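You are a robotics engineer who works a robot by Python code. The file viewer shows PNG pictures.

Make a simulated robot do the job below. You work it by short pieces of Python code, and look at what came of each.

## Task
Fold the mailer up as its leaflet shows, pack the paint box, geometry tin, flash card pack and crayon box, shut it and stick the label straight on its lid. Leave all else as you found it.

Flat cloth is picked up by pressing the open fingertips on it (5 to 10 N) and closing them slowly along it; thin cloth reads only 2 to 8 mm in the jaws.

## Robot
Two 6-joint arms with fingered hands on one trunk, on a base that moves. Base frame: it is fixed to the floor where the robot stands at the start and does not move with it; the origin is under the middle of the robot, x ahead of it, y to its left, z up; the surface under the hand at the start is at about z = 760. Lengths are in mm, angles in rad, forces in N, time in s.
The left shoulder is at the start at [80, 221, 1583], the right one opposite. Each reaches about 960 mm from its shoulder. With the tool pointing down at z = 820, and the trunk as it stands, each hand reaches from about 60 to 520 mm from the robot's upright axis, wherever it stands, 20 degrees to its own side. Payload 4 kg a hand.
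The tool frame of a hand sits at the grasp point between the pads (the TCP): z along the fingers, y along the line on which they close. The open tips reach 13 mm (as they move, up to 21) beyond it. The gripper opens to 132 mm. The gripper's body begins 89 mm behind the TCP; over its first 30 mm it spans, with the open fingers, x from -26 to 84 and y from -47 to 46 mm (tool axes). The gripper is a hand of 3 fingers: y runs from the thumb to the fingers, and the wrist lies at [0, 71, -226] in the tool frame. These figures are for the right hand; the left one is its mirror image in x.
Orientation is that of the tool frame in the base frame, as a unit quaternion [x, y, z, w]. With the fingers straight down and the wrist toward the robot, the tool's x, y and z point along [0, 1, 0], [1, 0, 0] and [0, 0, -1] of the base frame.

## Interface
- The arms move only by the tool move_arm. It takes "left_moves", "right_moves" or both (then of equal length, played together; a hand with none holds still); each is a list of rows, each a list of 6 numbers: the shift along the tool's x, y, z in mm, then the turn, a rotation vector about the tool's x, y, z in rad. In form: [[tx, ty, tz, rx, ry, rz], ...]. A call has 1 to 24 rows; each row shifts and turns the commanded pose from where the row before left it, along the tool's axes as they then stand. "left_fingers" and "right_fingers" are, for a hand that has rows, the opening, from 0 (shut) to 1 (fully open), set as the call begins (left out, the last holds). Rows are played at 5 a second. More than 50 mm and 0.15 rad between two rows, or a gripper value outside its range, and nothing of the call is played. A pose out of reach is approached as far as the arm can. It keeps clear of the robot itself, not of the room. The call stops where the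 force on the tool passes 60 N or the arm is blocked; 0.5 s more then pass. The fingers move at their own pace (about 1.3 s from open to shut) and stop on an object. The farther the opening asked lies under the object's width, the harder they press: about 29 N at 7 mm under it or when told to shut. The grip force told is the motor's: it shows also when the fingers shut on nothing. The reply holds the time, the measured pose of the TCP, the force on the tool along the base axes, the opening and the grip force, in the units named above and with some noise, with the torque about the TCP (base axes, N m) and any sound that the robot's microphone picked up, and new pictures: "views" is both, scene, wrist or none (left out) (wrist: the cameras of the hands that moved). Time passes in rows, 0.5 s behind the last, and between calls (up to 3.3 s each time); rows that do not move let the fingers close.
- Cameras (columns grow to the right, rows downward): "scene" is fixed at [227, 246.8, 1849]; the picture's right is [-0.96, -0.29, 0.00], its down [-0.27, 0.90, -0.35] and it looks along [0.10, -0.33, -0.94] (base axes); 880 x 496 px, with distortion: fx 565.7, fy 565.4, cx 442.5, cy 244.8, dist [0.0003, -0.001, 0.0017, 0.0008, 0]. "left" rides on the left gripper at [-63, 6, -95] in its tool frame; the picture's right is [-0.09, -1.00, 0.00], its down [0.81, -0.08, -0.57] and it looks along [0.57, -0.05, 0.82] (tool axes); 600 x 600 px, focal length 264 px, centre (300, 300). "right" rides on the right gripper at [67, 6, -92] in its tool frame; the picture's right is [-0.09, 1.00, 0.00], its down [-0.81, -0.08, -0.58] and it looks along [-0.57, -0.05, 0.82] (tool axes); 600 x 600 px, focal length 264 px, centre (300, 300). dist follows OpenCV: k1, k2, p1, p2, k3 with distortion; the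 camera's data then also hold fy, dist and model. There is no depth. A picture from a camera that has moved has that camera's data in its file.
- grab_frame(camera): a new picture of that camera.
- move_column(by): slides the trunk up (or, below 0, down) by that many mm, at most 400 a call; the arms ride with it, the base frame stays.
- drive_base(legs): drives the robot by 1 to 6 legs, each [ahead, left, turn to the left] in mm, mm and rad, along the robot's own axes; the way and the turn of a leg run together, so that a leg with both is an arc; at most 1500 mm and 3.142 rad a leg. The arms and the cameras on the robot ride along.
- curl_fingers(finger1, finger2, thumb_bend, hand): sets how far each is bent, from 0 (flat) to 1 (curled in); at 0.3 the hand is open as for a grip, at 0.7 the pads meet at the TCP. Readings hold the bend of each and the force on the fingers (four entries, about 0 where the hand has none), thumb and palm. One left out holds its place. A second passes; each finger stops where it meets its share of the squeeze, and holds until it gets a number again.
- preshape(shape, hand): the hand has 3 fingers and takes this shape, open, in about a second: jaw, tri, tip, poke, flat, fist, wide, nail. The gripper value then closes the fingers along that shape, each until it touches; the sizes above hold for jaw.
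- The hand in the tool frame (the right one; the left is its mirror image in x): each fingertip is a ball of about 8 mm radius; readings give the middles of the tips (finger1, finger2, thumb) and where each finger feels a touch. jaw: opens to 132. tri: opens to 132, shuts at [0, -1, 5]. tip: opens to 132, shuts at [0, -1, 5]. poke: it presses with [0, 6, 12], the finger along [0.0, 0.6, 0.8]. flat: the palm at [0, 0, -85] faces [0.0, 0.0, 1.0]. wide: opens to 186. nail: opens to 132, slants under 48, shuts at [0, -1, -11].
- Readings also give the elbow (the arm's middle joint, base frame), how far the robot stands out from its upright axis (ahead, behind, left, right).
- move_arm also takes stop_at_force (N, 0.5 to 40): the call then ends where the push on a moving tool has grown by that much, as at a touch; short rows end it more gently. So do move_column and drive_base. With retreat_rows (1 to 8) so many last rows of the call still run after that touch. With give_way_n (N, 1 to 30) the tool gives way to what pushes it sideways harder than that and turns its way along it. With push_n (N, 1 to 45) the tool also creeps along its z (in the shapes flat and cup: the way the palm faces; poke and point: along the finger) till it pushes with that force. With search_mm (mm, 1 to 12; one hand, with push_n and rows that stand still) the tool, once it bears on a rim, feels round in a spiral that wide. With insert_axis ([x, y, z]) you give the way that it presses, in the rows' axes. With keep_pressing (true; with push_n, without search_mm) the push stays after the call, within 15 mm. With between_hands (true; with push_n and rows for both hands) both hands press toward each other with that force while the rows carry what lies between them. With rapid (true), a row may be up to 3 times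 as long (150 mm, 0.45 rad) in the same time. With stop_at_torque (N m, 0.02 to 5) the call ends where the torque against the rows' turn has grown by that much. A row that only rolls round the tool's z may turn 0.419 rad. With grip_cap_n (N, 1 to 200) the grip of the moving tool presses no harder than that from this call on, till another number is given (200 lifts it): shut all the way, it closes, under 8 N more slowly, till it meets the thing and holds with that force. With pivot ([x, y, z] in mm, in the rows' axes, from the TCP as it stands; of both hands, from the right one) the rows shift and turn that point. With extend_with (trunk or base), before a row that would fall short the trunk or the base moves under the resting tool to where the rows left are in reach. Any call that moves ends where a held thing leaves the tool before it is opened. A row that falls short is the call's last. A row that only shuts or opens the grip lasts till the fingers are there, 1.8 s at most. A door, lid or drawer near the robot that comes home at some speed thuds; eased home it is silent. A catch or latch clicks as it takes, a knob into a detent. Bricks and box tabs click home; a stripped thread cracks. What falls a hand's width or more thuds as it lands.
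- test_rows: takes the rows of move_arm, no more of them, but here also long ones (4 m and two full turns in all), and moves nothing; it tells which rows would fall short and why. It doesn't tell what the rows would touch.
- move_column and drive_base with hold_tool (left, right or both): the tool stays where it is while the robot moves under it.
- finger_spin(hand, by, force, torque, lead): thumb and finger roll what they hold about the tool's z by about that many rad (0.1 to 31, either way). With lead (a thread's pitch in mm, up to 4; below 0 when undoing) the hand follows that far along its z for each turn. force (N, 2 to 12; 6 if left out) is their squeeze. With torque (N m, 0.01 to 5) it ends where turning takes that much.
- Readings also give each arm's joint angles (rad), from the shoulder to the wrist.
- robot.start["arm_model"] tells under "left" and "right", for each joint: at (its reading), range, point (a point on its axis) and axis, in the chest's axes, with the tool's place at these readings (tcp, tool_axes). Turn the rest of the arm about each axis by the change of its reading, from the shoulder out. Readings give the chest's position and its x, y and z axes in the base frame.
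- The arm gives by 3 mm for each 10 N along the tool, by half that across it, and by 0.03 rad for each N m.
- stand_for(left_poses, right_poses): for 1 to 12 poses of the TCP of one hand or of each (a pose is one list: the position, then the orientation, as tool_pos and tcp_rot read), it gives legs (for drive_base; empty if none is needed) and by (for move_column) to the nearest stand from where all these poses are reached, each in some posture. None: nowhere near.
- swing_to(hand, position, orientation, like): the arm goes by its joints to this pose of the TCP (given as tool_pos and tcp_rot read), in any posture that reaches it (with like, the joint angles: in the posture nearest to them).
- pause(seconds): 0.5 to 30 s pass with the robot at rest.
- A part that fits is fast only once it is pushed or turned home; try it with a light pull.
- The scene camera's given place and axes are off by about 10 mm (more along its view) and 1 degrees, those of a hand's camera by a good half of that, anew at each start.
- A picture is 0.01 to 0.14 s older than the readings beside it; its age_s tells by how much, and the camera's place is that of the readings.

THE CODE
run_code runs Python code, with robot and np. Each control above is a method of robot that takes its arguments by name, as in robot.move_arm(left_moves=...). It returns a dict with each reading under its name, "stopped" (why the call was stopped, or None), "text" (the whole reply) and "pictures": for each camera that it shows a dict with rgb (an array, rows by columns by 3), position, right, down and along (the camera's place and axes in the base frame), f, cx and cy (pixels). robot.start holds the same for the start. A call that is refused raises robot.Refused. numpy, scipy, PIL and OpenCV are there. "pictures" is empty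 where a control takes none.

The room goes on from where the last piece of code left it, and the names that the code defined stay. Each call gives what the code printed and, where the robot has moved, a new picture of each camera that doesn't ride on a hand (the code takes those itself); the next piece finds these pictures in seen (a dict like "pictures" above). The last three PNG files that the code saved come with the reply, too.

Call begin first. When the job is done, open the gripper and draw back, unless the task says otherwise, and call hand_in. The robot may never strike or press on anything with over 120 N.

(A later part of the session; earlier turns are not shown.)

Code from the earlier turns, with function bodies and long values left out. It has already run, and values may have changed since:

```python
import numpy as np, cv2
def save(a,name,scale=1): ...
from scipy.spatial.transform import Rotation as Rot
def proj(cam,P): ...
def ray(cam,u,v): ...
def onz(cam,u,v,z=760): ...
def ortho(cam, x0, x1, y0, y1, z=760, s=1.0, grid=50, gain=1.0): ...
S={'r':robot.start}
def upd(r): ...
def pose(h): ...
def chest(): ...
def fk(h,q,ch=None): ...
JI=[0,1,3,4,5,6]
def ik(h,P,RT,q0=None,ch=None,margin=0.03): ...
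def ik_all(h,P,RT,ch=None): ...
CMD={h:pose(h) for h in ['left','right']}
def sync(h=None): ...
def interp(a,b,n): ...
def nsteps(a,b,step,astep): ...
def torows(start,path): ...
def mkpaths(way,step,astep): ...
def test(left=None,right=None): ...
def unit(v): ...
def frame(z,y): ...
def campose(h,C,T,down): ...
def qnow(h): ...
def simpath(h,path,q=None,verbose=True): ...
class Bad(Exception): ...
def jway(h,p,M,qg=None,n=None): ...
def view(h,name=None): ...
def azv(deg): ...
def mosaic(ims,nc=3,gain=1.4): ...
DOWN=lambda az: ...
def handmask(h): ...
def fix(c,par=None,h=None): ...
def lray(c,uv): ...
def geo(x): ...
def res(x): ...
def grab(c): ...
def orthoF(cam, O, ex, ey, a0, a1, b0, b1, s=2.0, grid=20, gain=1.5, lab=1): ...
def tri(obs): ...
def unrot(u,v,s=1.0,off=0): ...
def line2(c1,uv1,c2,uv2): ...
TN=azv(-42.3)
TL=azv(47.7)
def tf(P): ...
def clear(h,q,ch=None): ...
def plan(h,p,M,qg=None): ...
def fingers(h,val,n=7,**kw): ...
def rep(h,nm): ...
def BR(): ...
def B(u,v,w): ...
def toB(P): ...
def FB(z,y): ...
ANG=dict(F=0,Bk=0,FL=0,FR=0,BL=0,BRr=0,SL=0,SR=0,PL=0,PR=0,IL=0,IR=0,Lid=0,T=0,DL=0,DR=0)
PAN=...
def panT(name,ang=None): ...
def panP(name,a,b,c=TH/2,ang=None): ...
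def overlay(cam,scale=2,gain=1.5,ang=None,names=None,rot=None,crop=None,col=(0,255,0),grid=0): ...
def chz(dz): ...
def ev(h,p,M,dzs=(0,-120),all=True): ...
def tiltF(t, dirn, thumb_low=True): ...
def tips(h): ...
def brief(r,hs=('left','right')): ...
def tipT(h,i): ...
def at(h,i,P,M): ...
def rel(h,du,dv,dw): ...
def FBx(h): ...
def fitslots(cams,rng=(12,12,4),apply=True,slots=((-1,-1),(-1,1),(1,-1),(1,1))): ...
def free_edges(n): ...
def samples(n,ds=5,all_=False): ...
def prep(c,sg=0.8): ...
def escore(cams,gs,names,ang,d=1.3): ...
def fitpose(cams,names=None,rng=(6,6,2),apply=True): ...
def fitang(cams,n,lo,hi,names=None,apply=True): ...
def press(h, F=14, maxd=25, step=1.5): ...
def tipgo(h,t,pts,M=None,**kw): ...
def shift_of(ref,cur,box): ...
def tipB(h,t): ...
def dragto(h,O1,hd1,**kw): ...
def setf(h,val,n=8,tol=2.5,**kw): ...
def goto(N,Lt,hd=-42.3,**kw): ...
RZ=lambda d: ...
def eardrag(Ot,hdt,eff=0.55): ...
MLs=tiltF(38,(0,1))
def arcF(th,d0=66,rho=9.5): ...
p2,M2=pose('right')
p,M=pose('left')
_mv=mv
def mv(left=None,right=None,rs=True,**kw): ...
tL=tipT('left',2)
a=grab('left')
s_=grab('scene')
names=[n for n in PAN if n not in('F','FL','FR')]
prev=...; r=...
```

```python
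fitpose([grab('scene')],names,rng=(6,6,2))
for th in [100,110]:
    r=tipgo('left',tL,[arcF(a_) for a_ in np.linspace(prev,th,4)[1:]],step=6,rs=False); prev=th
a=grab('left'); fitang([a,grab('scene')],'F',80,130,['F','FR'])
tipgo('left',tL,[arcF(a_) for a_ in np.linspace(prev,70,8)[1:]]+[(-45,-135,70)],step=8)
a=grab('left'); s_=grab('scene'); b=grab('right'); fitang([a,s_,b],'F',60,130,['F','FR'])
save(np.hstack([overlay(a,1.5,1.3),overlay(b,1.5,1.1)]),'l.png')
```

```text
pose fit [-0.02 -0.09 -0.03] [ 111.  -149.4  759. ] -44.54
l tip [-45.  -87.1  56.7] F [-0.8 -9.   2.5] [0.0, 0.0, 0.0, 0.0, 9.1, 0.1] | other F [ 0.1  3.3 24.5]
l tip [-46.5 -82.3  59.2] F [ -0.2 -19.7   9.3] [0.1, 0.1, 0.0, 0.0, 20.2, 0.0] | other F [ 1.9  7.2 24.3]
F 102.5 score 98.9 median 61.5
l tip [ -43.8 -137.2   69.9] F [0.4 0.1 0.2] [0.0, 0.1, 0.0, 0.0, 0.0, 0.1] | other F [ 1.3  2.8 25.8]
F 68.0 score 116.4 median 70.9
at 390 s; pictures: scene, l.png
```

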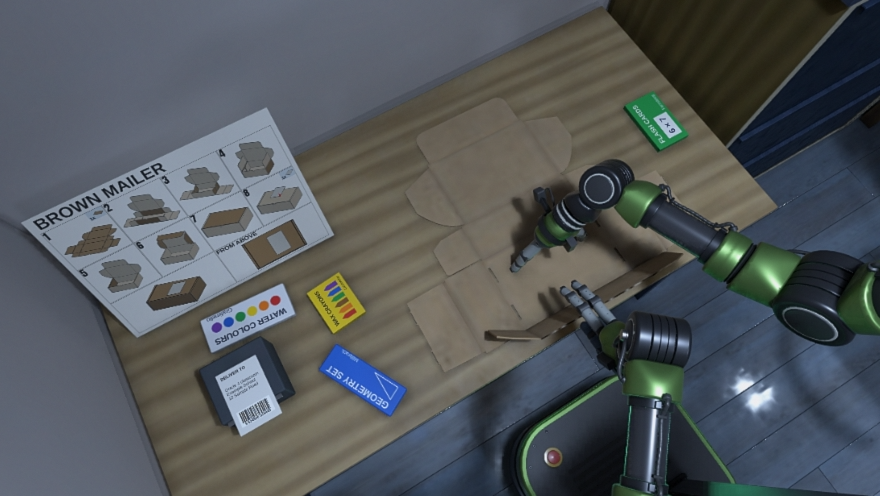

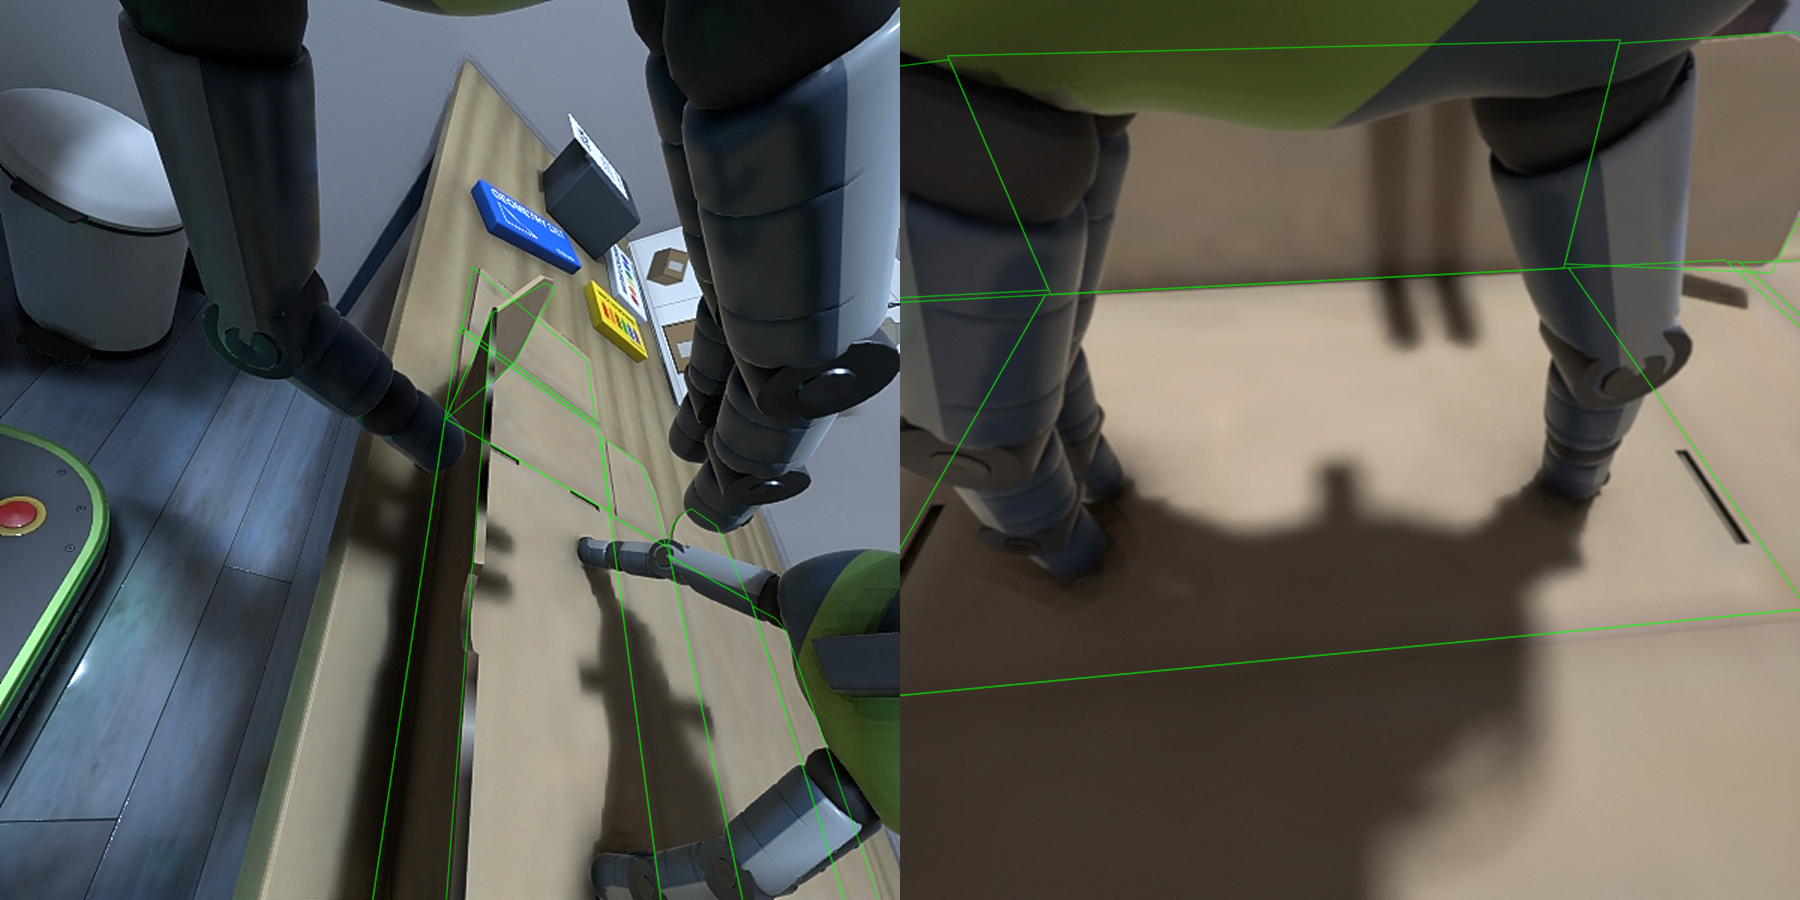

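```python
tF=(tipT('left',0)+tipT('left',1))/2
Mv=tiltF(10,(0,1))
fitang([a,s_],'FL',5,70)
mv(left=[rel('left',0,-10,60)],step=20,quiet=True)
tipgo('left',tF,[(-184,-45,125)],Mv,step=25)
tipgo('left',tF,[(-184,-45,66)],step=12)
for pt in [(-184,-62,62),(-184,-80,54),(-185,-98,45),(-186,-110,39),(-186,-118,36)]:
    tipgo('left',tF,[pt],step=5,rs=False)
    if np.linalg.norm(FBx('left'))>6: break
a=grab('left'); s_=grab('scene')
fitang([a,s_],'F',40,90,['F','FR'],False)
save(overlay(a,1.5,1.3,ang=dict(ANG,F=60,FL=-20)),'l.png')
```

```text
FL 32.0 score 62.8 median 30.3
IK FAIL left 2 7 [ 99.  23. 888.] 6.5 0.067 [-0.4  -0.32  2.14  0.1  -2.01  0.4 ]
Traceback (most recent call last):
  File "code65", line 6, in <module>
    tipgo('left',tF,[(-184,-45,125)],Mv,step=25)
    ~~~~~^^^^^^^^^^^^^^^^^^^^^^^^^^^^^^^^^^^^^^^
  File "code39", line 6, in tipgo
    r=mv(**{h:[at(h,t,B(*p),M) for p in pts]},**kw)
  File "code62", line 11, in mv
    r=_mv(left=left,right=right,**kw)
  File "code7", line 21, in mv
    if simpath(h,pp[k-1::k]+[pp[-1]]) is None: raise Bad('path')
                                               ^^^^^^^^^^^^^^^^^
Bad: path
at 391 s; pictures: scene
```

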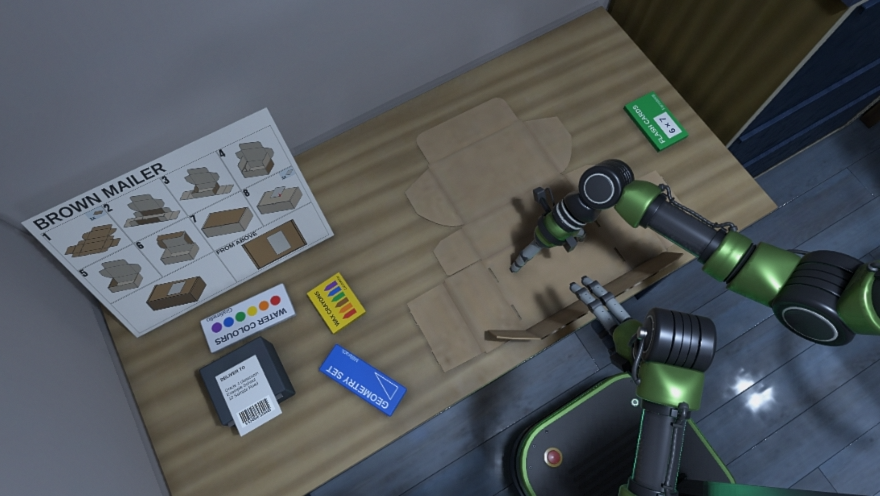

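```python
Mv=tiltF(28,(0,1))
tipgo('left',tF,[(-184,-75,150),(-184,-45,100)],Mv,step=25)
tipgo('left',tF,[(-184,-42,66)],step=12)
for pt in [(-184,-62,62),(-184,-80,54),(-185,-98,45),(-186,-110,39),(-186,-116,37)]:
    tipgo('left',tF,[pt],step=5,rs=False)
    if np.linalg.norm(FBx('left'))>6: break
a=grab('left'); s_=grab('scene')
fitang([a,s_],'F',40,90,['F','FR'],False)
save(overlay(a,1.5,1.3,ang=dict(ANG,F=60,FL=-20)),'l.png')
```

```text
l tip [-185.1  -42.8   97.9] F [-0.2 -0.1  0.1] [0.1, 0.1, 0.0, 0.0, 0.0, 0.0] | other F [ 1.6  2.8 26. ]
l tip [-185.3  -39.5   65.4] F [-0.3 -0.4  0.8] [0.0, 0.1, 0.0, 0.0, 0.0, 0.0] | other F [-0.6  2.9 24.8]
l tip [-182.9  -61.4   61.2] F [-0.1  1.1  0.1] [0.1, 0.3, 0.0, 0.0, 0.1, 0.1] | other F [ 0.7  2.5 25.8]
l tip [-183.4  -78.8   52.5] F [ 0.1 -0.2 -0.8] [0.0, 0.2, 0.1, 0.0, 0.0, 0.1] | other F [ 0.4  2.8 25.8]
l tip [-185.6  -97.7   46.7] F [-0.4  0.2  0.4] [0.1, 0.1, 0.0, 0.0, 0.0, 0.0] | other F [-0.1  3.  25.7]
l tip [-186.1 -109.3   38.9] F [ 0.3  0.7 -0.4] [0.9, 0.1, 0.0, 0.0, 0.0, 0.0] | other F [ 0.3  2.  25.5]
l tip [-186.1 -115.1   38.7] F [-0.4  0.2  3. ] [0.5, 1.9, 0.1, 0.1, 0.0, 0.0] | other F [ 1.3  2.8 25.4]
F 40.0 score 87.5 median 30.5
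at 404 s; pictures: scene, l.png
```

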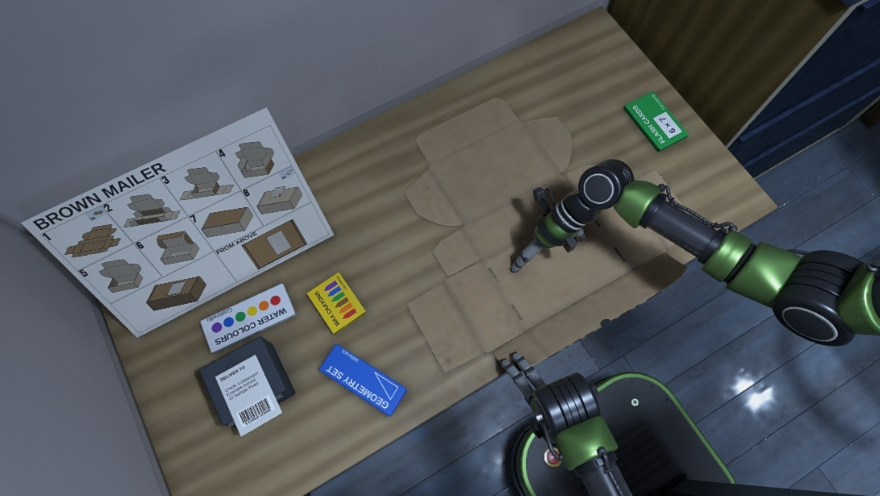

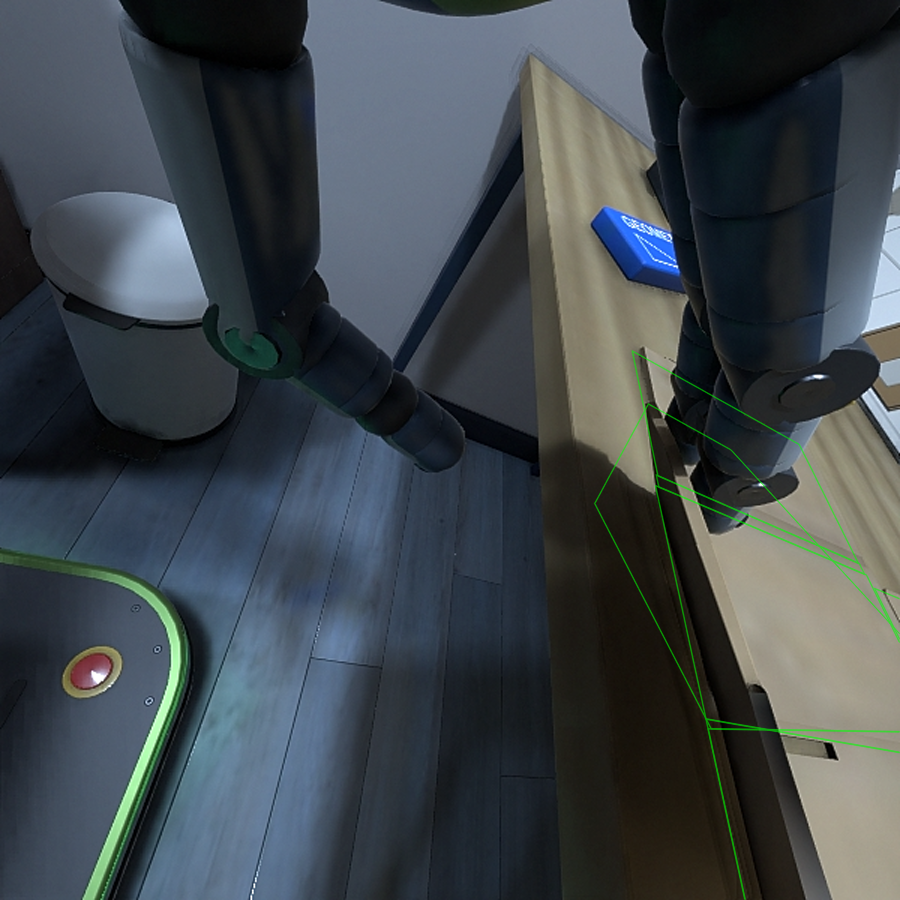

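```python
a0=a
tipgo('left',tF,[(-185,-98,55),(-184,-70,90),(-170,-90,135)],step=8)
a=grab('left'); s_=grab('scene'); b=grab('right')
fitang([a,s_,b],'F',20,90,['F','FR']); fitang([a,s_,b],'FL',-30,50)
save(np.hstack([overlay(a,1.5,1.3),overlay(b,1.5,1.1)]),'l.png')
```

```text
l B [-184.9 -182.1    9.3] err [-14.9 -24.7 -95.6] F [0.3 1.6 2. ] open 71.9 ff [0.0, 1.6, 0.0, 0.0, 0.0, 0.0] q [-0.16 -0.49  1.92  0.03 -1.64  0.13]
  >> ['stopped in row 2 (left hand): the held thing left the tool; the commanded pose is now the measured one']
l tip [-185.1 -114.6   39.1] F [0.3 1.6 2. ] [0.0, 1.6, 0.0, 0.0, 0.0, 0.0] | other F [ 0.5 -1.6  6.6]
F 44.5 score 113.6 median 50.0
FL -1.0 score 76.1 median 54.0
at 405 s; pictures: scene, l.png
```

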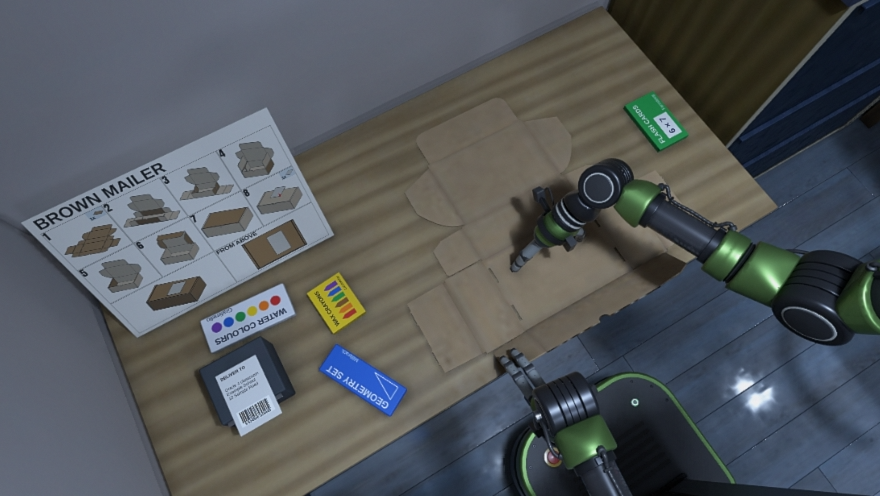

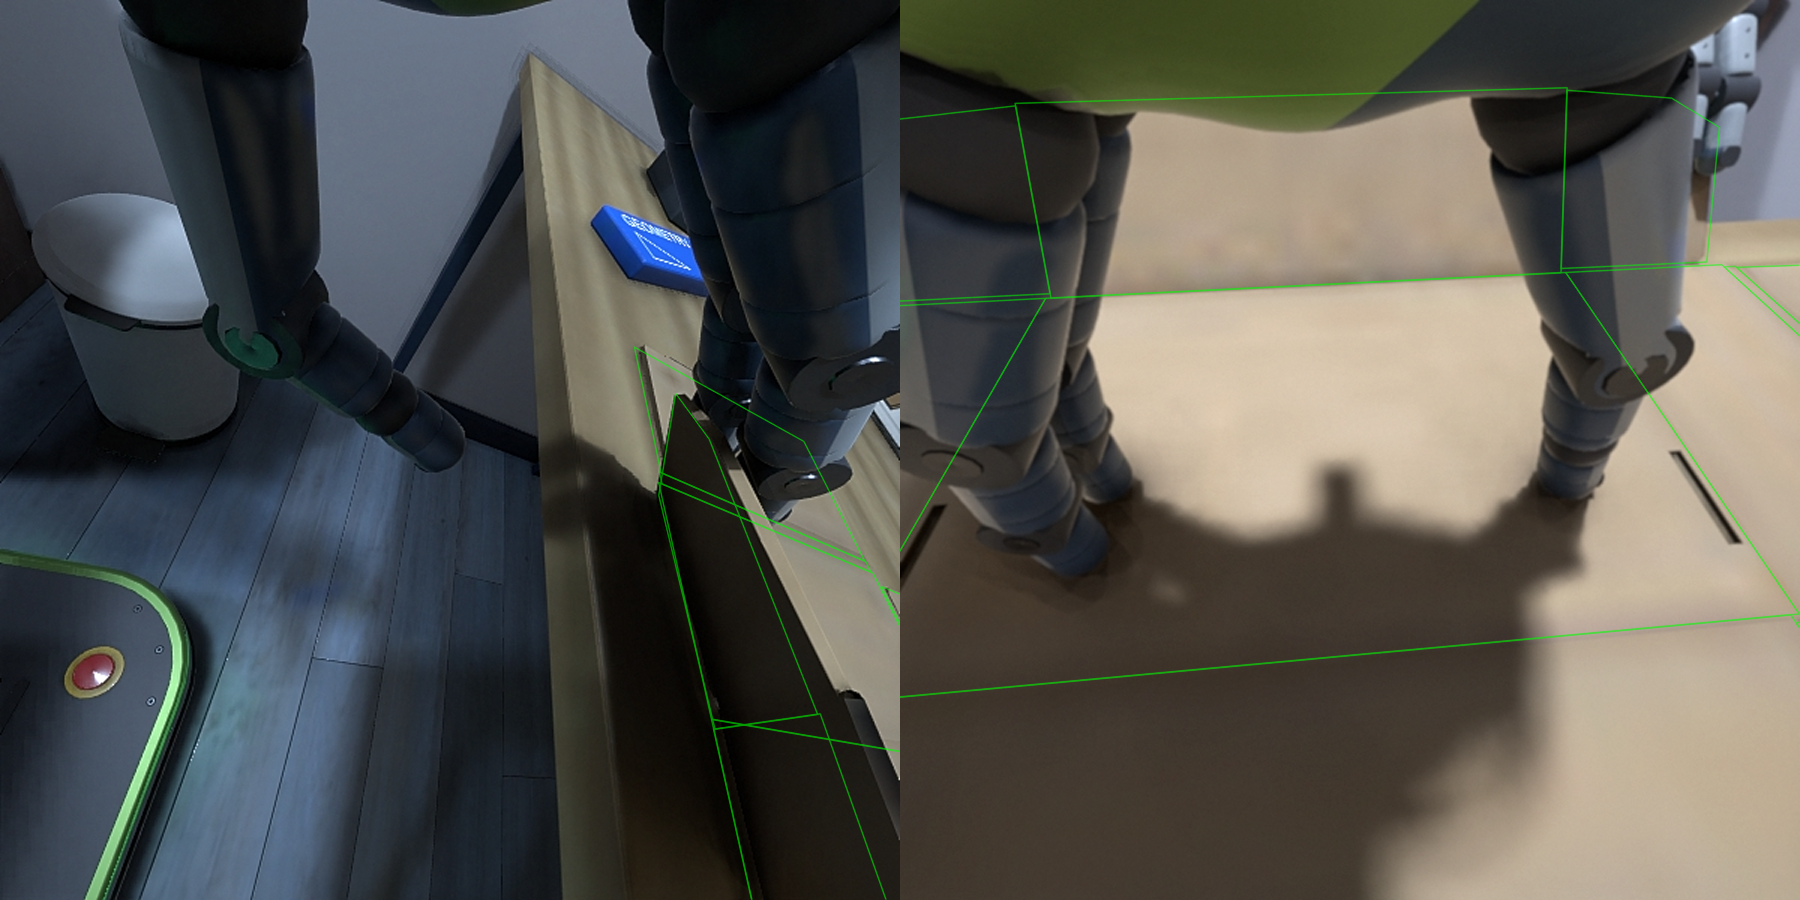

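```python
_mv2=mv
def mv(left=None,right=None,resume=True,**kw):
    for k in range(4):
        r=_mv2(left=left,right=right,**kw)
        if not(r['stopped'] and 'held thing left' in r['stopped'] and resume): break
        sync()
        def rest(h,w):
            if w is None: return None
            P=[(x[0] if isinstance(x,tuple) and len(x)==2 else x) for x in w]; p=pose(h)[0]
            if len(w)==1: return w
            # drop waypoints already passed
            st=[START[h]]+[np.array(x,float) for x in P]; best=None
            for i in range(len(P)):
                a_,b_=st[i],st[i+1]; t=np.clip((p-a_)@(b_-a_)/max(1e-6,(b_-a_)@(b_-a_)),0,1); d=np.linalg.norm(a_+t*(b_-a_)-p)
                if best is None or d<best[0]-0.5: best=(d,i)
            return w[best[1]:]
        left,right=rest('left',left),rest('right',right)
    return r
START={}
_mk=mkpaths
def mkpaths(way,step,astep):
    for h in way: START[h]=CMD[h][0].copy()
    return _mk(way,step,astep)
def hold(h,F=24):
    r=upd(robot.move_arm(**{h+'_moves':[[0]*6]*6},push_n=F,keep_pressing=True)); sync(h); brief(r,[h])
sync(); hold('right')
tipgo('left',tF,[(-185,-98,55),(-184,-70,90),(-170,-90,135)],step=8)
a=grab('left'); s_=grab('scene'); b=grab('right')
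fitang([a,s_,b],'F',20,90,['F','FR']); fitang([a,s_,b],'FL',-30,50)
save(np.hstack([overlay(a,1.5,1.3),overlay(b,1.5,1.1)]),'l.png')
```

```text
r B [-4.3 38.8 15.6] err [0. 0. 0.] F [ 1.  -3.9 22.8] open 131.6 ff [0.3, 11.7, 0.0, 0.0, 11.5, 0.0] q [-0.33  0.26  1.19  0.68 -1.24  1.76]
l tip [-170.   -92.6  136. ] F [ 0.2 -0.1 -0.5] [0.0, 0.0, 0.0, 0.0, 0.0, 0.0] | other F [-0.2 -3.5 23.7]
F 49.5 score 114.3 median 64.0
FL 2.0 score 66.2 median 44.1
at 411 s; pictures: scene, l.png
```

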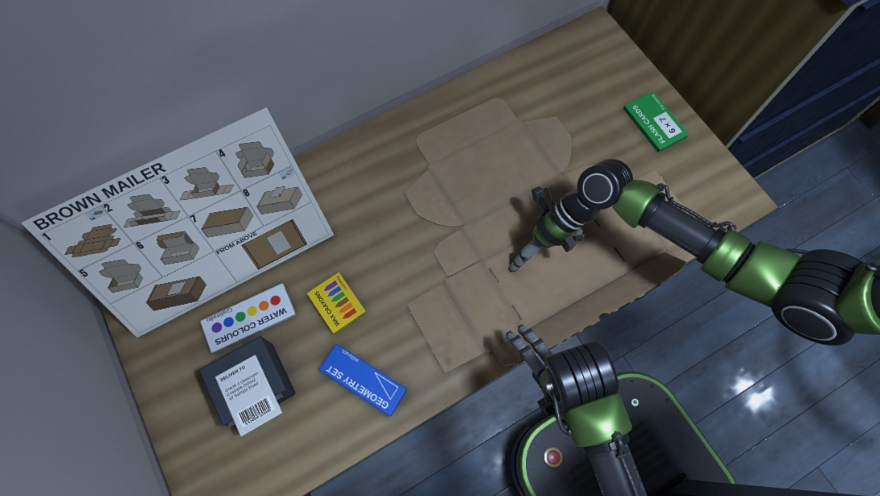

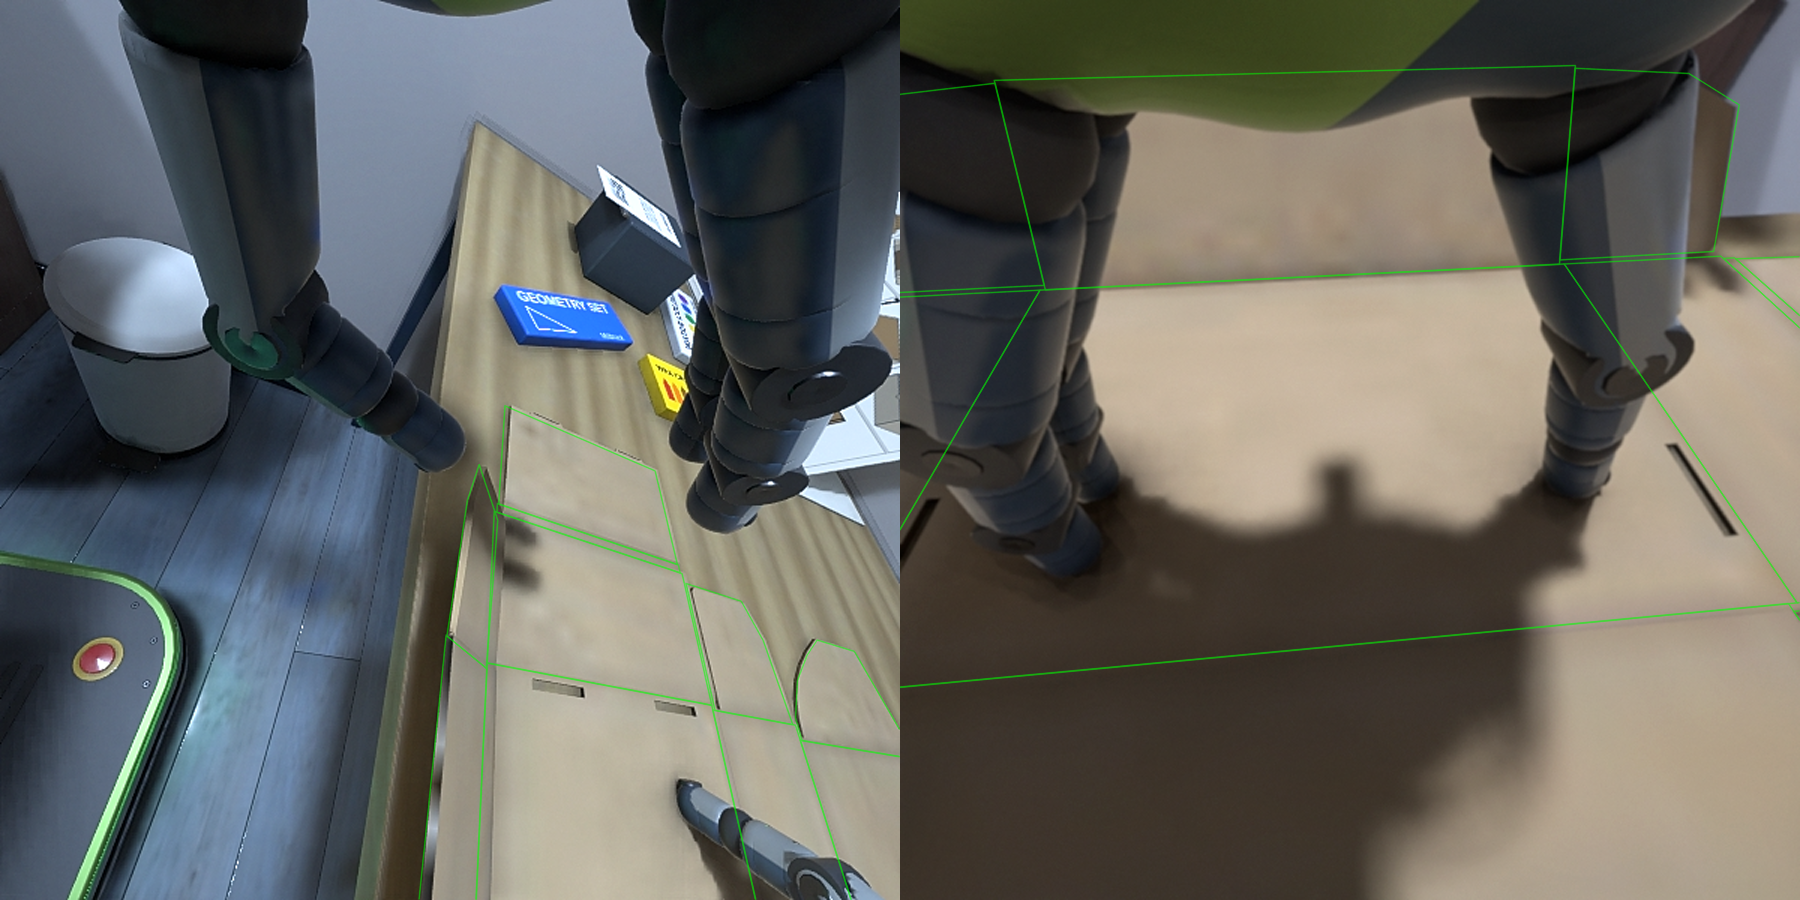

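```python
MLs=tiltF(45,(0,1))
def arcF(th,d0=70,rho=9.5,u=-65):
    t=np.radians(th); d=d0-8*t
    return np.array([u,-82-d*np.cos(t)-rho*np.sin(t),1.5+d*np.sin(t)-rho*np.cos(t)])
tipgo('left',tL,[(-140,-175,90),(-65,-170,60)],MLs,step=25)
tipgo('left',tL,[(-65,-150,32),arcF(45)],step=10)
prev=45
for th in [60,75,90,98,106,114,122]:
    r=tipgo('left',tL,[arcF(a_) for a_ in np.linspace(prev,th,4)[1:]],step=6,rs=False); prev=th
    if np.linalg.norm(FBx('left'))>10: break
a=grab('left'); s_=grab('scene'); b=grab('right'); fitang([a,s_,b],'F',80,135,['F','FR','FL'])
save(np.hstack([overlay(a,1.5,1.3),overlay(b,1.5,1.1)]),'l.png')
```

```text
l tip [ -66.3 -169.1   60.4] F [-0.1 -0.7 -0.1] [0.0, 0.0, 0.0, 0.0, 0.1, 0.0] | other F [ 1.1 -3.3 26.2]
l tip [ -66.1 -134.6   39.6] F [ 0.8 -0.9  0.1] [0.1, 0.0, 0.0, 0.1, 0.0, 0.0] | other F [-0.3 -3.  23.3]
l tip [ -65.  -121.5   50.1] F [-0.5 -0.6 -0.8] [0.1, 0.0, 0.0, 0.1, 1.1, 0.0] | other F [ 1.6 -3.8 22.9]
l tip [ -66.3 -107.8   55.6] F [ 0.9 -1.1 -0.7] [0.1, 0.0, 0.0, 0.0, 2.2, 0.0] | other F [ 1.5 -3.  23.9]
l tip [-65.1 -93.8  58.9] F [ 0.3 -3.4 -0.5] [0.1, 0.1, 0.0, 0.0, 3.3, 0.0] | other F [-0.2 -2.9 24.1]
l tip [-65.  -85.7  58.9] F [ 0.1 -4.2  0.2] [0.1, 0.1, 0.0, 0.0, 3.8, 0.0] | other F [ 0.3 -3.7 24.3]
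l tip [-65.6 -77.6  56.5] F [ 0.5 -4.2  1.2] [0.0, 0.1, 0.0, 0.0, 3.9, 0.1] | other F [-1.3 -2.  23.9]
l tip [-66.2 -70.   54. ] F [ 1.2 -5.1  1.8] [0.1, 0.0, 0.1, 0.0, 5.2, 0.0] | other F [ 0.2 -2.1 22.6]
l tip [-64.7 -62.9  51.3] F [-0.7 -4.7  1.6] [0.1, 0.0, 0.1, 0.1, 4.4, 0.0] | other F [-1.3 -2.7 24.5]
F 123.0 score 172.0 median 116.5
at 426 s; pictures: scene, l.png
```

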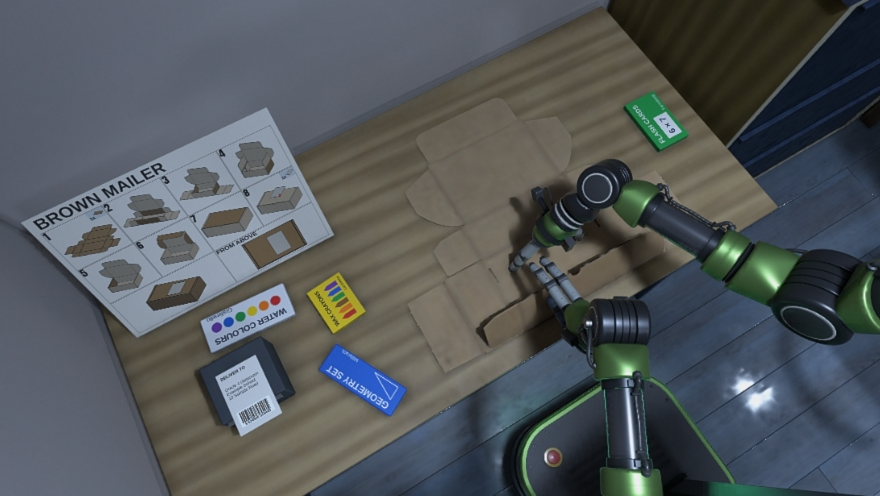

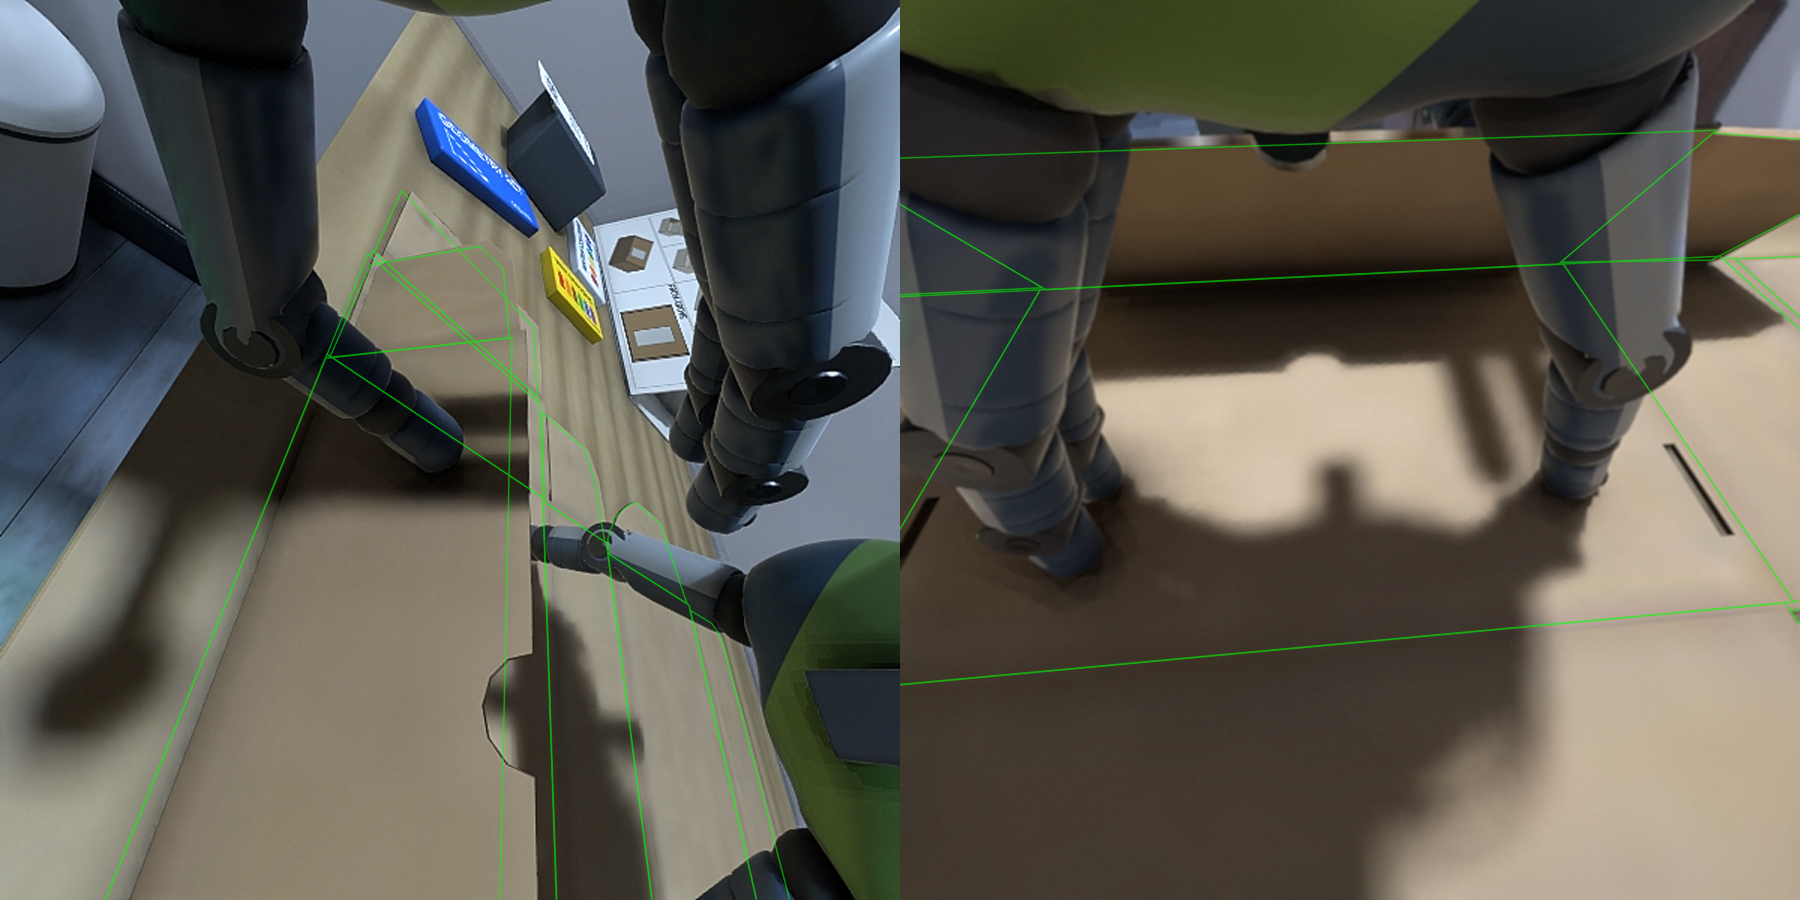

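```python
tipgo('left',tL,[arcF(a_) for a_ in np.linspace(prev,80,8)[1:]]+[(-65,-125,65)],step=6)
a=grab('left'); s_=grab('scene'); b=grab('right'); fitang([a,s_,b],'F',70,120,['F','FR','FL']); fitang([s_],'F',70,120,['F','FR','FL'],False);fitang([a],'F',70,120,['F','FL'],False)
save(np.hstack([overlay(a,1.5,1.3),overlay(b,1.5,1.1)]),'l.png')
```

```text
l tip [ -65.9 -125.    62.8] F [-0.6 -0.1 -0.2] [0.0, 0.0, 0.0, 0.0, 0.0, 0.0] | other F [-0.8 -2.5 24.8]
F 88.0 score 191.2 median 118.2
F 86.5 score 107.2 median 64.2
F 88.0 score 55.3 median 30.1
at 429 s; pictures: scene, l.png
```

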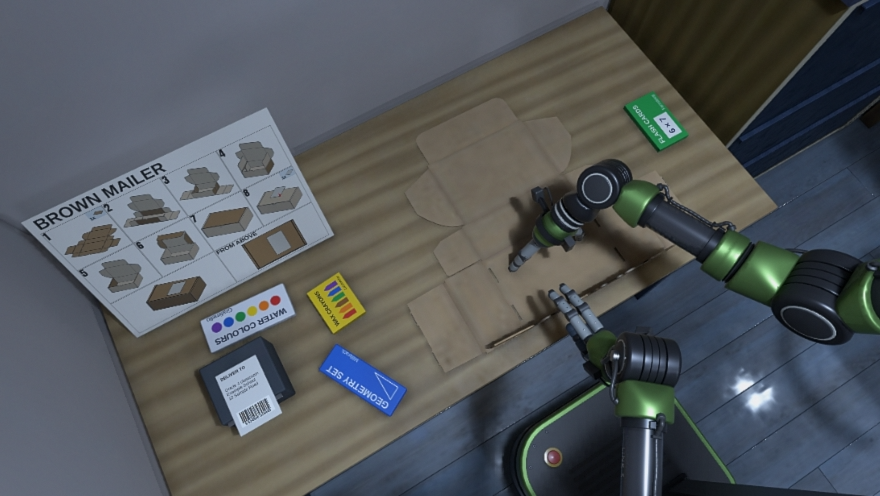

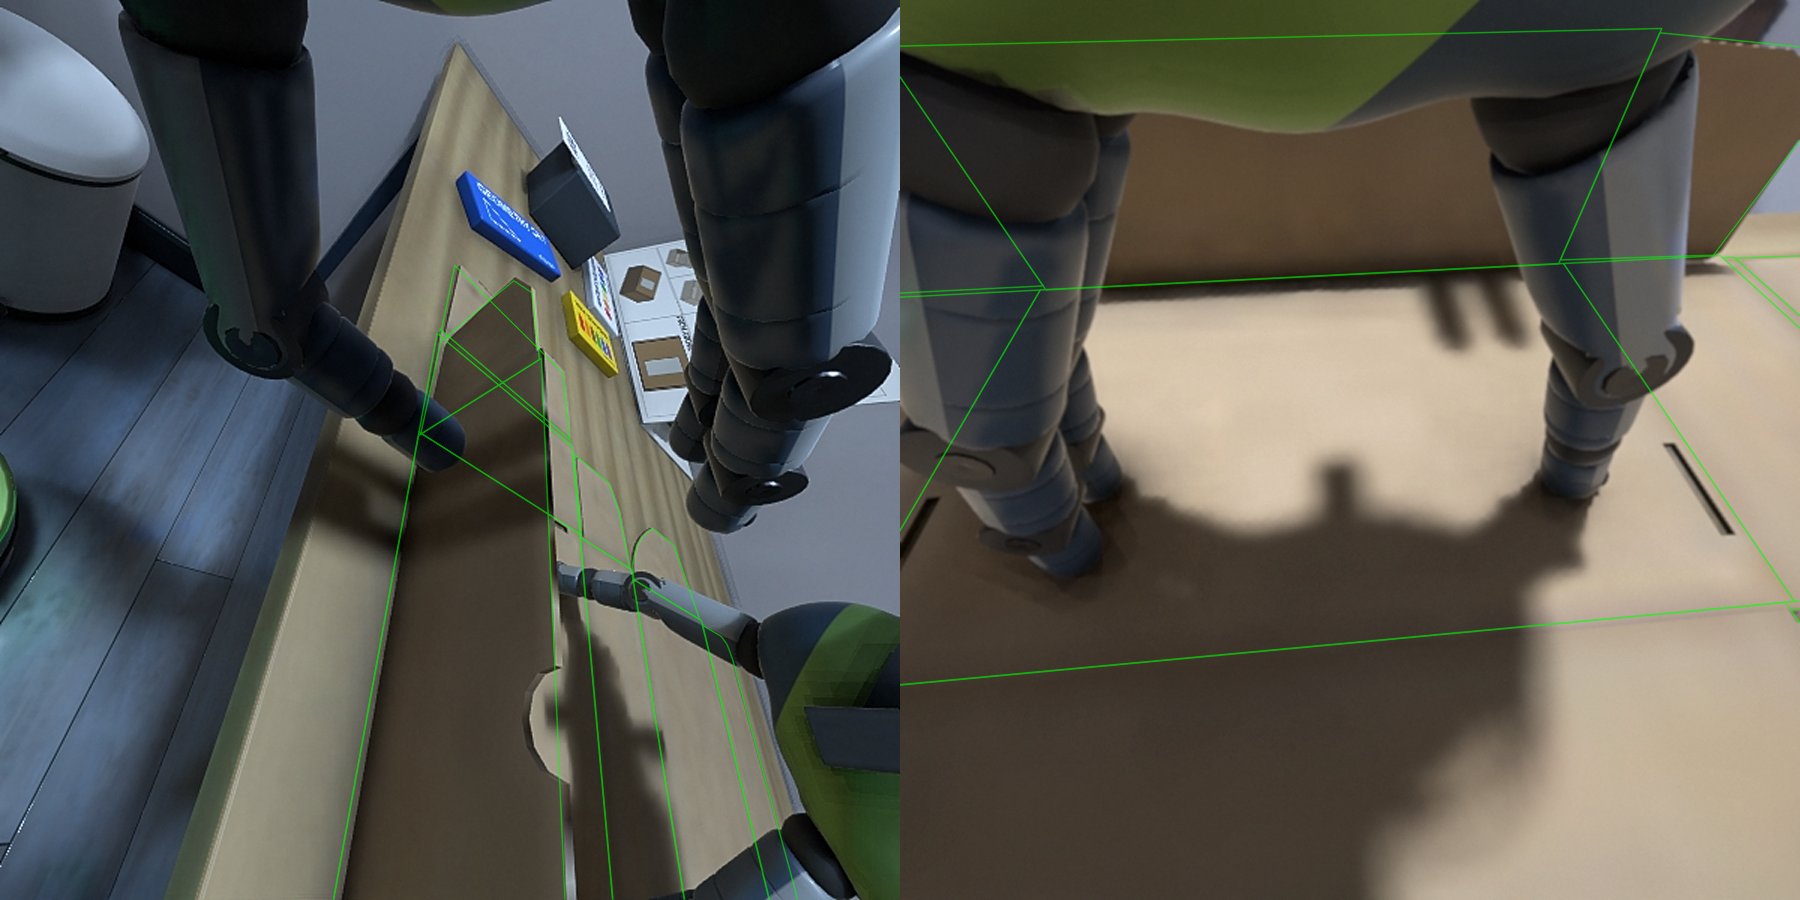

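```python
mv(left=[rel('left',-60,-30,30),B(-200,-150,190)],step=30,quiet=True)
mv(right=[rel('right',0,0,12)],step=4,quiet=True); mv(right=[B(60,0,190)],step=30,quiet=True)
def chat(N,Lt,dz,hd=-42.3):
    cp,cR=chest(); return (np.r_[(N*TN+Lt*TL)[:2],1584+dz],RZ(hd))
def ev2(h,p,M,stands):
    for st in stands:
        ch=chat(*st); sols=[q for q in ik_all(h,p,M,ch) if q[5]<0]
        out=[]
        for q in sols:
            el=(fk(h,q,ch)[2][3]-ch[0])@ch[1]; out.append((q[JI].round(2).tolist(),round(clear(h,q,ch)[0]),el[:2].round().tolist()))
        print(h,toB(p).round(),st,out)
sts=[(-170,-30,-150),(-170,-30,-220)]
MD=tiltF(45,(1,0))
ev2('left',*at('left',tL,B(-172,262,12),MD),sts)
ev2('left',*at('left',tL,B(-172,140,180),MD),sts)
ev2('right',B(-95,-82,60),tiltF(0,(0,1),False),sts)
ev2('right',B(-95,-82,120),tiltF(0,(0,1),False),sts)
ev2('right',B(-95,-82,60),tiltF(20,(0,1),True),sts)
ev2('right',B(-95,-82,120),tiltF(20,(0,1),True),sts)
ev2('right',B(0,-10,15),tiltF(0,(-1,0),False),sts)
ev2('right',*at('right',tF,B(-90,-10,10),tiltF(37,(0,1))),sts)
```

```text
left [-166.  262.   23.] (-170, -30, -150) [([0.07, 0.59, 0.63, 0.09, -1.23, -1.71], 47, [317.0, 237.0])]
left [-166.  262.   23.] (-170, -30, -220) [([0.07, 0.49, 1.02, 0.09, -1.52, -1.69], 47, [287.0, 235.0])]
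left [-166.  140.  191.] (-170, -30, -150) [([0.1, 0.15, 1.79, 0.09, -1.96, -1.68], 215, [173.0, 230.0])]
left [-166.  140.  191.] (-170, -30, -220) []
right [-95. -82.  60.] (-170, -30, -150) [([-1.19, -0.11, 1.75, -0.66, -1.41, -1.88], 116, [76.0, -224.0])]
right [-95. -82.  60.] (-170, -30, -220) [([-1.19, -0.1, 1.95, -0.65, -1.57, -2.01], 116, [78.0, -220.0])]
right [-95. -82. 120.] (-170, -30, -150) [([-1.19, -0.1, 1.92, -0.65, -1.55, -1.99], 176, [78.0, -222.0])]
right [-95. -82. 120.] (-170, -30, -220) [([-1.19, -0.06, 2.08, -0.66, -1.72, -2.12], 176, [84.0, -206.0])]
right [-95. -82.  60.] (-170, -30, -150) [([-1.04, -0.05, 1.72, 0.32, -1.83, 1.13], 109, [88.0, -203.0])]
right [-95. -82.  60.] (-170, -30, -220) []
right [-95. -82. 120.] (-170, -30, -150) []
right [-95. -82. 120.] (-170, -30, -220) []
right [ -0. -10.  15.] (-170, -30, -150) [([-0.51, -0.21, 1.71, 0.64, -1.18, 1.97], 71, [43.0, -240.0])]
right [ -0. -10.  15.] (-170, -30, -220) [([-0.51, -0.22, 1.93, 0.6, -1.35, 2.09], 71, [39.0, -243.0])]
right [-90. -72. -30.] (-170, -30, -150) [([-1.18, -0.08, 1.44, 0.05, -1.39, 1.21], 4, [81.0, -213.0])]
right [-90. -72. -30.] (-170, -30, -220) [([-1.18, -0.12, 1.69, 0.05, -1.59, 1.22], 4, [75.0, -227.0])]
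at 435 s; pictures: scene
```

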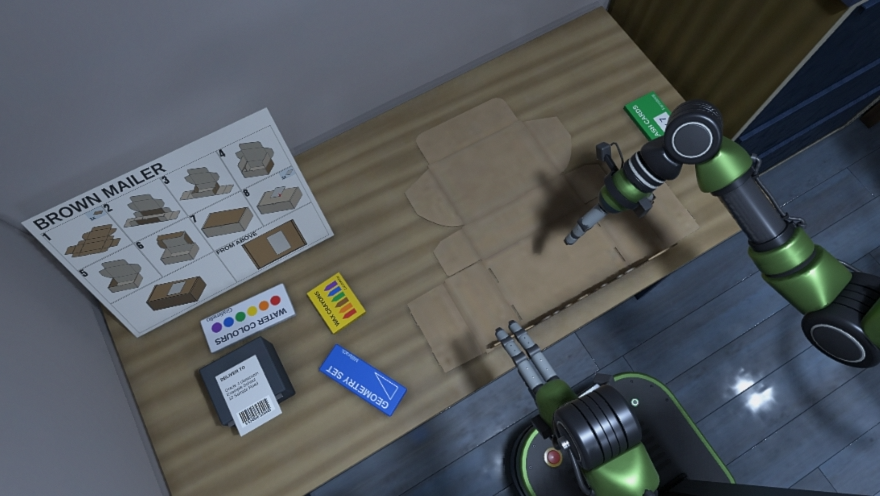

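```python
goto(-170,-30)
setf('right',0.3)
MG=tiltF(0,(0,1),False)
wl=plan('left',*at('left',tL,B(-250,150,110),MD),[0.07,0.3,0,1.2,0.1,-1.5,-1.7]); print([toB(x[0]).round() for x in wl])
wr=plan('right',B(-95,-82,150),MG,[-1.19,-0.1,0,1.92,-0.65,-1.55,-1.99]); print([toB(x[0]).round() for x in wr])
```

```text
l B [-206.6  -14.2  187. ] err [0. 0. 0.] F [0.2 0.6 0.5] open 66.2 ff [0.1, 0.0, 0.0, 0.0, 0.1, 0.0] q [-0.09 -0.62  2.44 -0.   -1.73  0.05]
r B [ 56.2 132.5 177.2] err [0. 0. 0.] F [-0.1  0.1 -0.2] open 131.0 ff [0.0, 0.1, 0.0, 0.1, 0.0, 0.0] q [-0.22  0.1   1.87  0.68 -1.72  2.  ]
[-148.5, 95.1, -0.742] [-174.  -30.]
fingers right 39.2 0.1 [0.0, 0.0, 0.0, 0.0, 0.0, 0.1]
left clear 138 table4 zmin 872 q [ 0.28  0.19  1.53  0.08 -1.76 -1.87]
[array([-201.,   -1.,  177.]), array([-196.,   11.,  168.]), array([-192.,   23.,  159.]), array([-188.,   35.,  151.]), array([-185.,   46.,  144.]), array([-183.,   57.,  137.]), array([-181.,   67.,  132.]), array([-181.,   77.,  127.]), array([-182.,   86.,  122.]), array([-183.,   95.,  119.]), array([-185.,  103.,  116.]), array([-189.,  111.,  114.]), array([-194.,  118.,  113.]), array([-199.,  125.,  113.]), array([-206.,  131.,  113.]), array([-214.,  136.,  114.]), array([-223.,  141.,  116.]), array([-233.,  146.,  118.]), array([-244.,  150.,  121.])]
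right clear 193 table5 zmin 908 q [-1.2  -0.08  1.99 -0.65 -1.63 -2.04]
[array([ 53., 139., 175.]), array([ 49., 145., 173.]), array([ 44., 150., 173.]), array([ 38., 156., 173.]), array([ 31., 161., 174.]), array([ 24., 165., 175.]), array([ 15., 168., 177.]), array([  6., 171., 179.]), array([ -4., 173., 182.]), array([-14., 173., 185.]), array([-25., 173., 187.]), array([-37., 171., 190.]), array([-49., 168., 193.]), array([-61., 164., 195.]), array([-73., 159., 197.]), array([-85., 152., 199.]), array([-96., 144., 200.]), array([-107.,  136.,  201.]), array([-118.,  126.,  201.]), array([-128.,  115.,  201.]), array([-137.,  104.,  200.]), array([-145.,   92.,  198.]), array([-152.,   79.,  196.]), array([-157.,   66.,  194.]), array([-162.,   53.,  191.]), array([-165.,   39.,  187.]), array([-167.,   26.,  184.]), array([-168.,   13.,  180.]), array([-167.,    0.,  176.]), array([-165.,  -12.,  171.]), array([-162.,  -23.,  167.]), array([-158.,  -34.,  163.]), array([-152.,  -44.,  159.]), array([-146.,  -52.,  156.]), array([-139.,  -60.,  153.]), array([-131.,  -67.,  151.]), array([-122.,  -72.,  149.]), array([-113.,  -77.,  149.]), array([-104.,  -80.,  149.]), array([-95., -82., 150.])]
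at 440 s; pictures: scene
```

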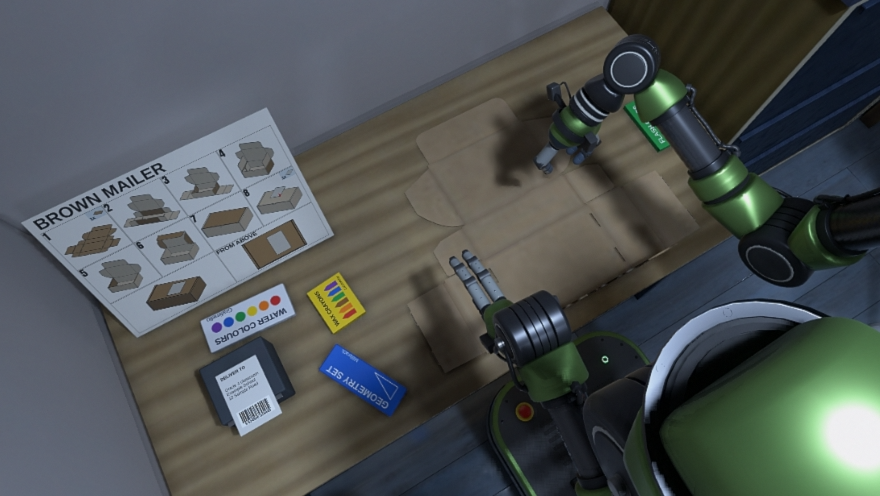

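```python
mv(left=wl,step=48,astep=0.145,quiet=True)
tipgo('left',tL,[(-235,262,50)],MD,step=30)
mv(right=[B(130,-20,170)],step=40,quiet=True)
wr=plan('right',B(60,-70,160),MG,[-0.7,-0.3,0,2.0,-0.4,-1.3,-2.4]); print([toB(x[0]).round() for x in wr[::3]])
r=test(right=wr[1::3]+[wr[-1],B(-95,-82,150),B(-95,-82,60)])
```

```text
l tip [-234.4  262.    51.5] F [ 0.1 -0.1 -1.1] [0.1, 0.1, 0.0, 0.1, 0.0, 0.0] | other F [ 0.1 -0.   0.7]
right clear 200 table5 zmin 918 q [-0.9  -0.45  2.32 -0.55 -1.43 -2.25]
[array([131., -11., 168.]), array([128.,  16., 169.]), array([117.,  40., 175.]), array([ 99.,  56., 185.]), array([ 75.,  65., 195.]), array([ 48.,  63., 204.]), array([ 22.,  52., 209.]), array([ -0.,  33., 209.]), array([-15.,   8., 203.]), array([-21., -18., 193.]), array([-15., -42., 181.]), array([ -0., -61., 169.]), array([ 23., -71., 161.]), array([ 51., -72., 159.])]
every row is in reach
right fingertips at the last pose, as now bent (base frame): [[90.0, -15.0, 813.0], [107.0, 1.0, 812.0], [139.0, -46.0, 814.0]]
at 449 s; pictures: scene
```

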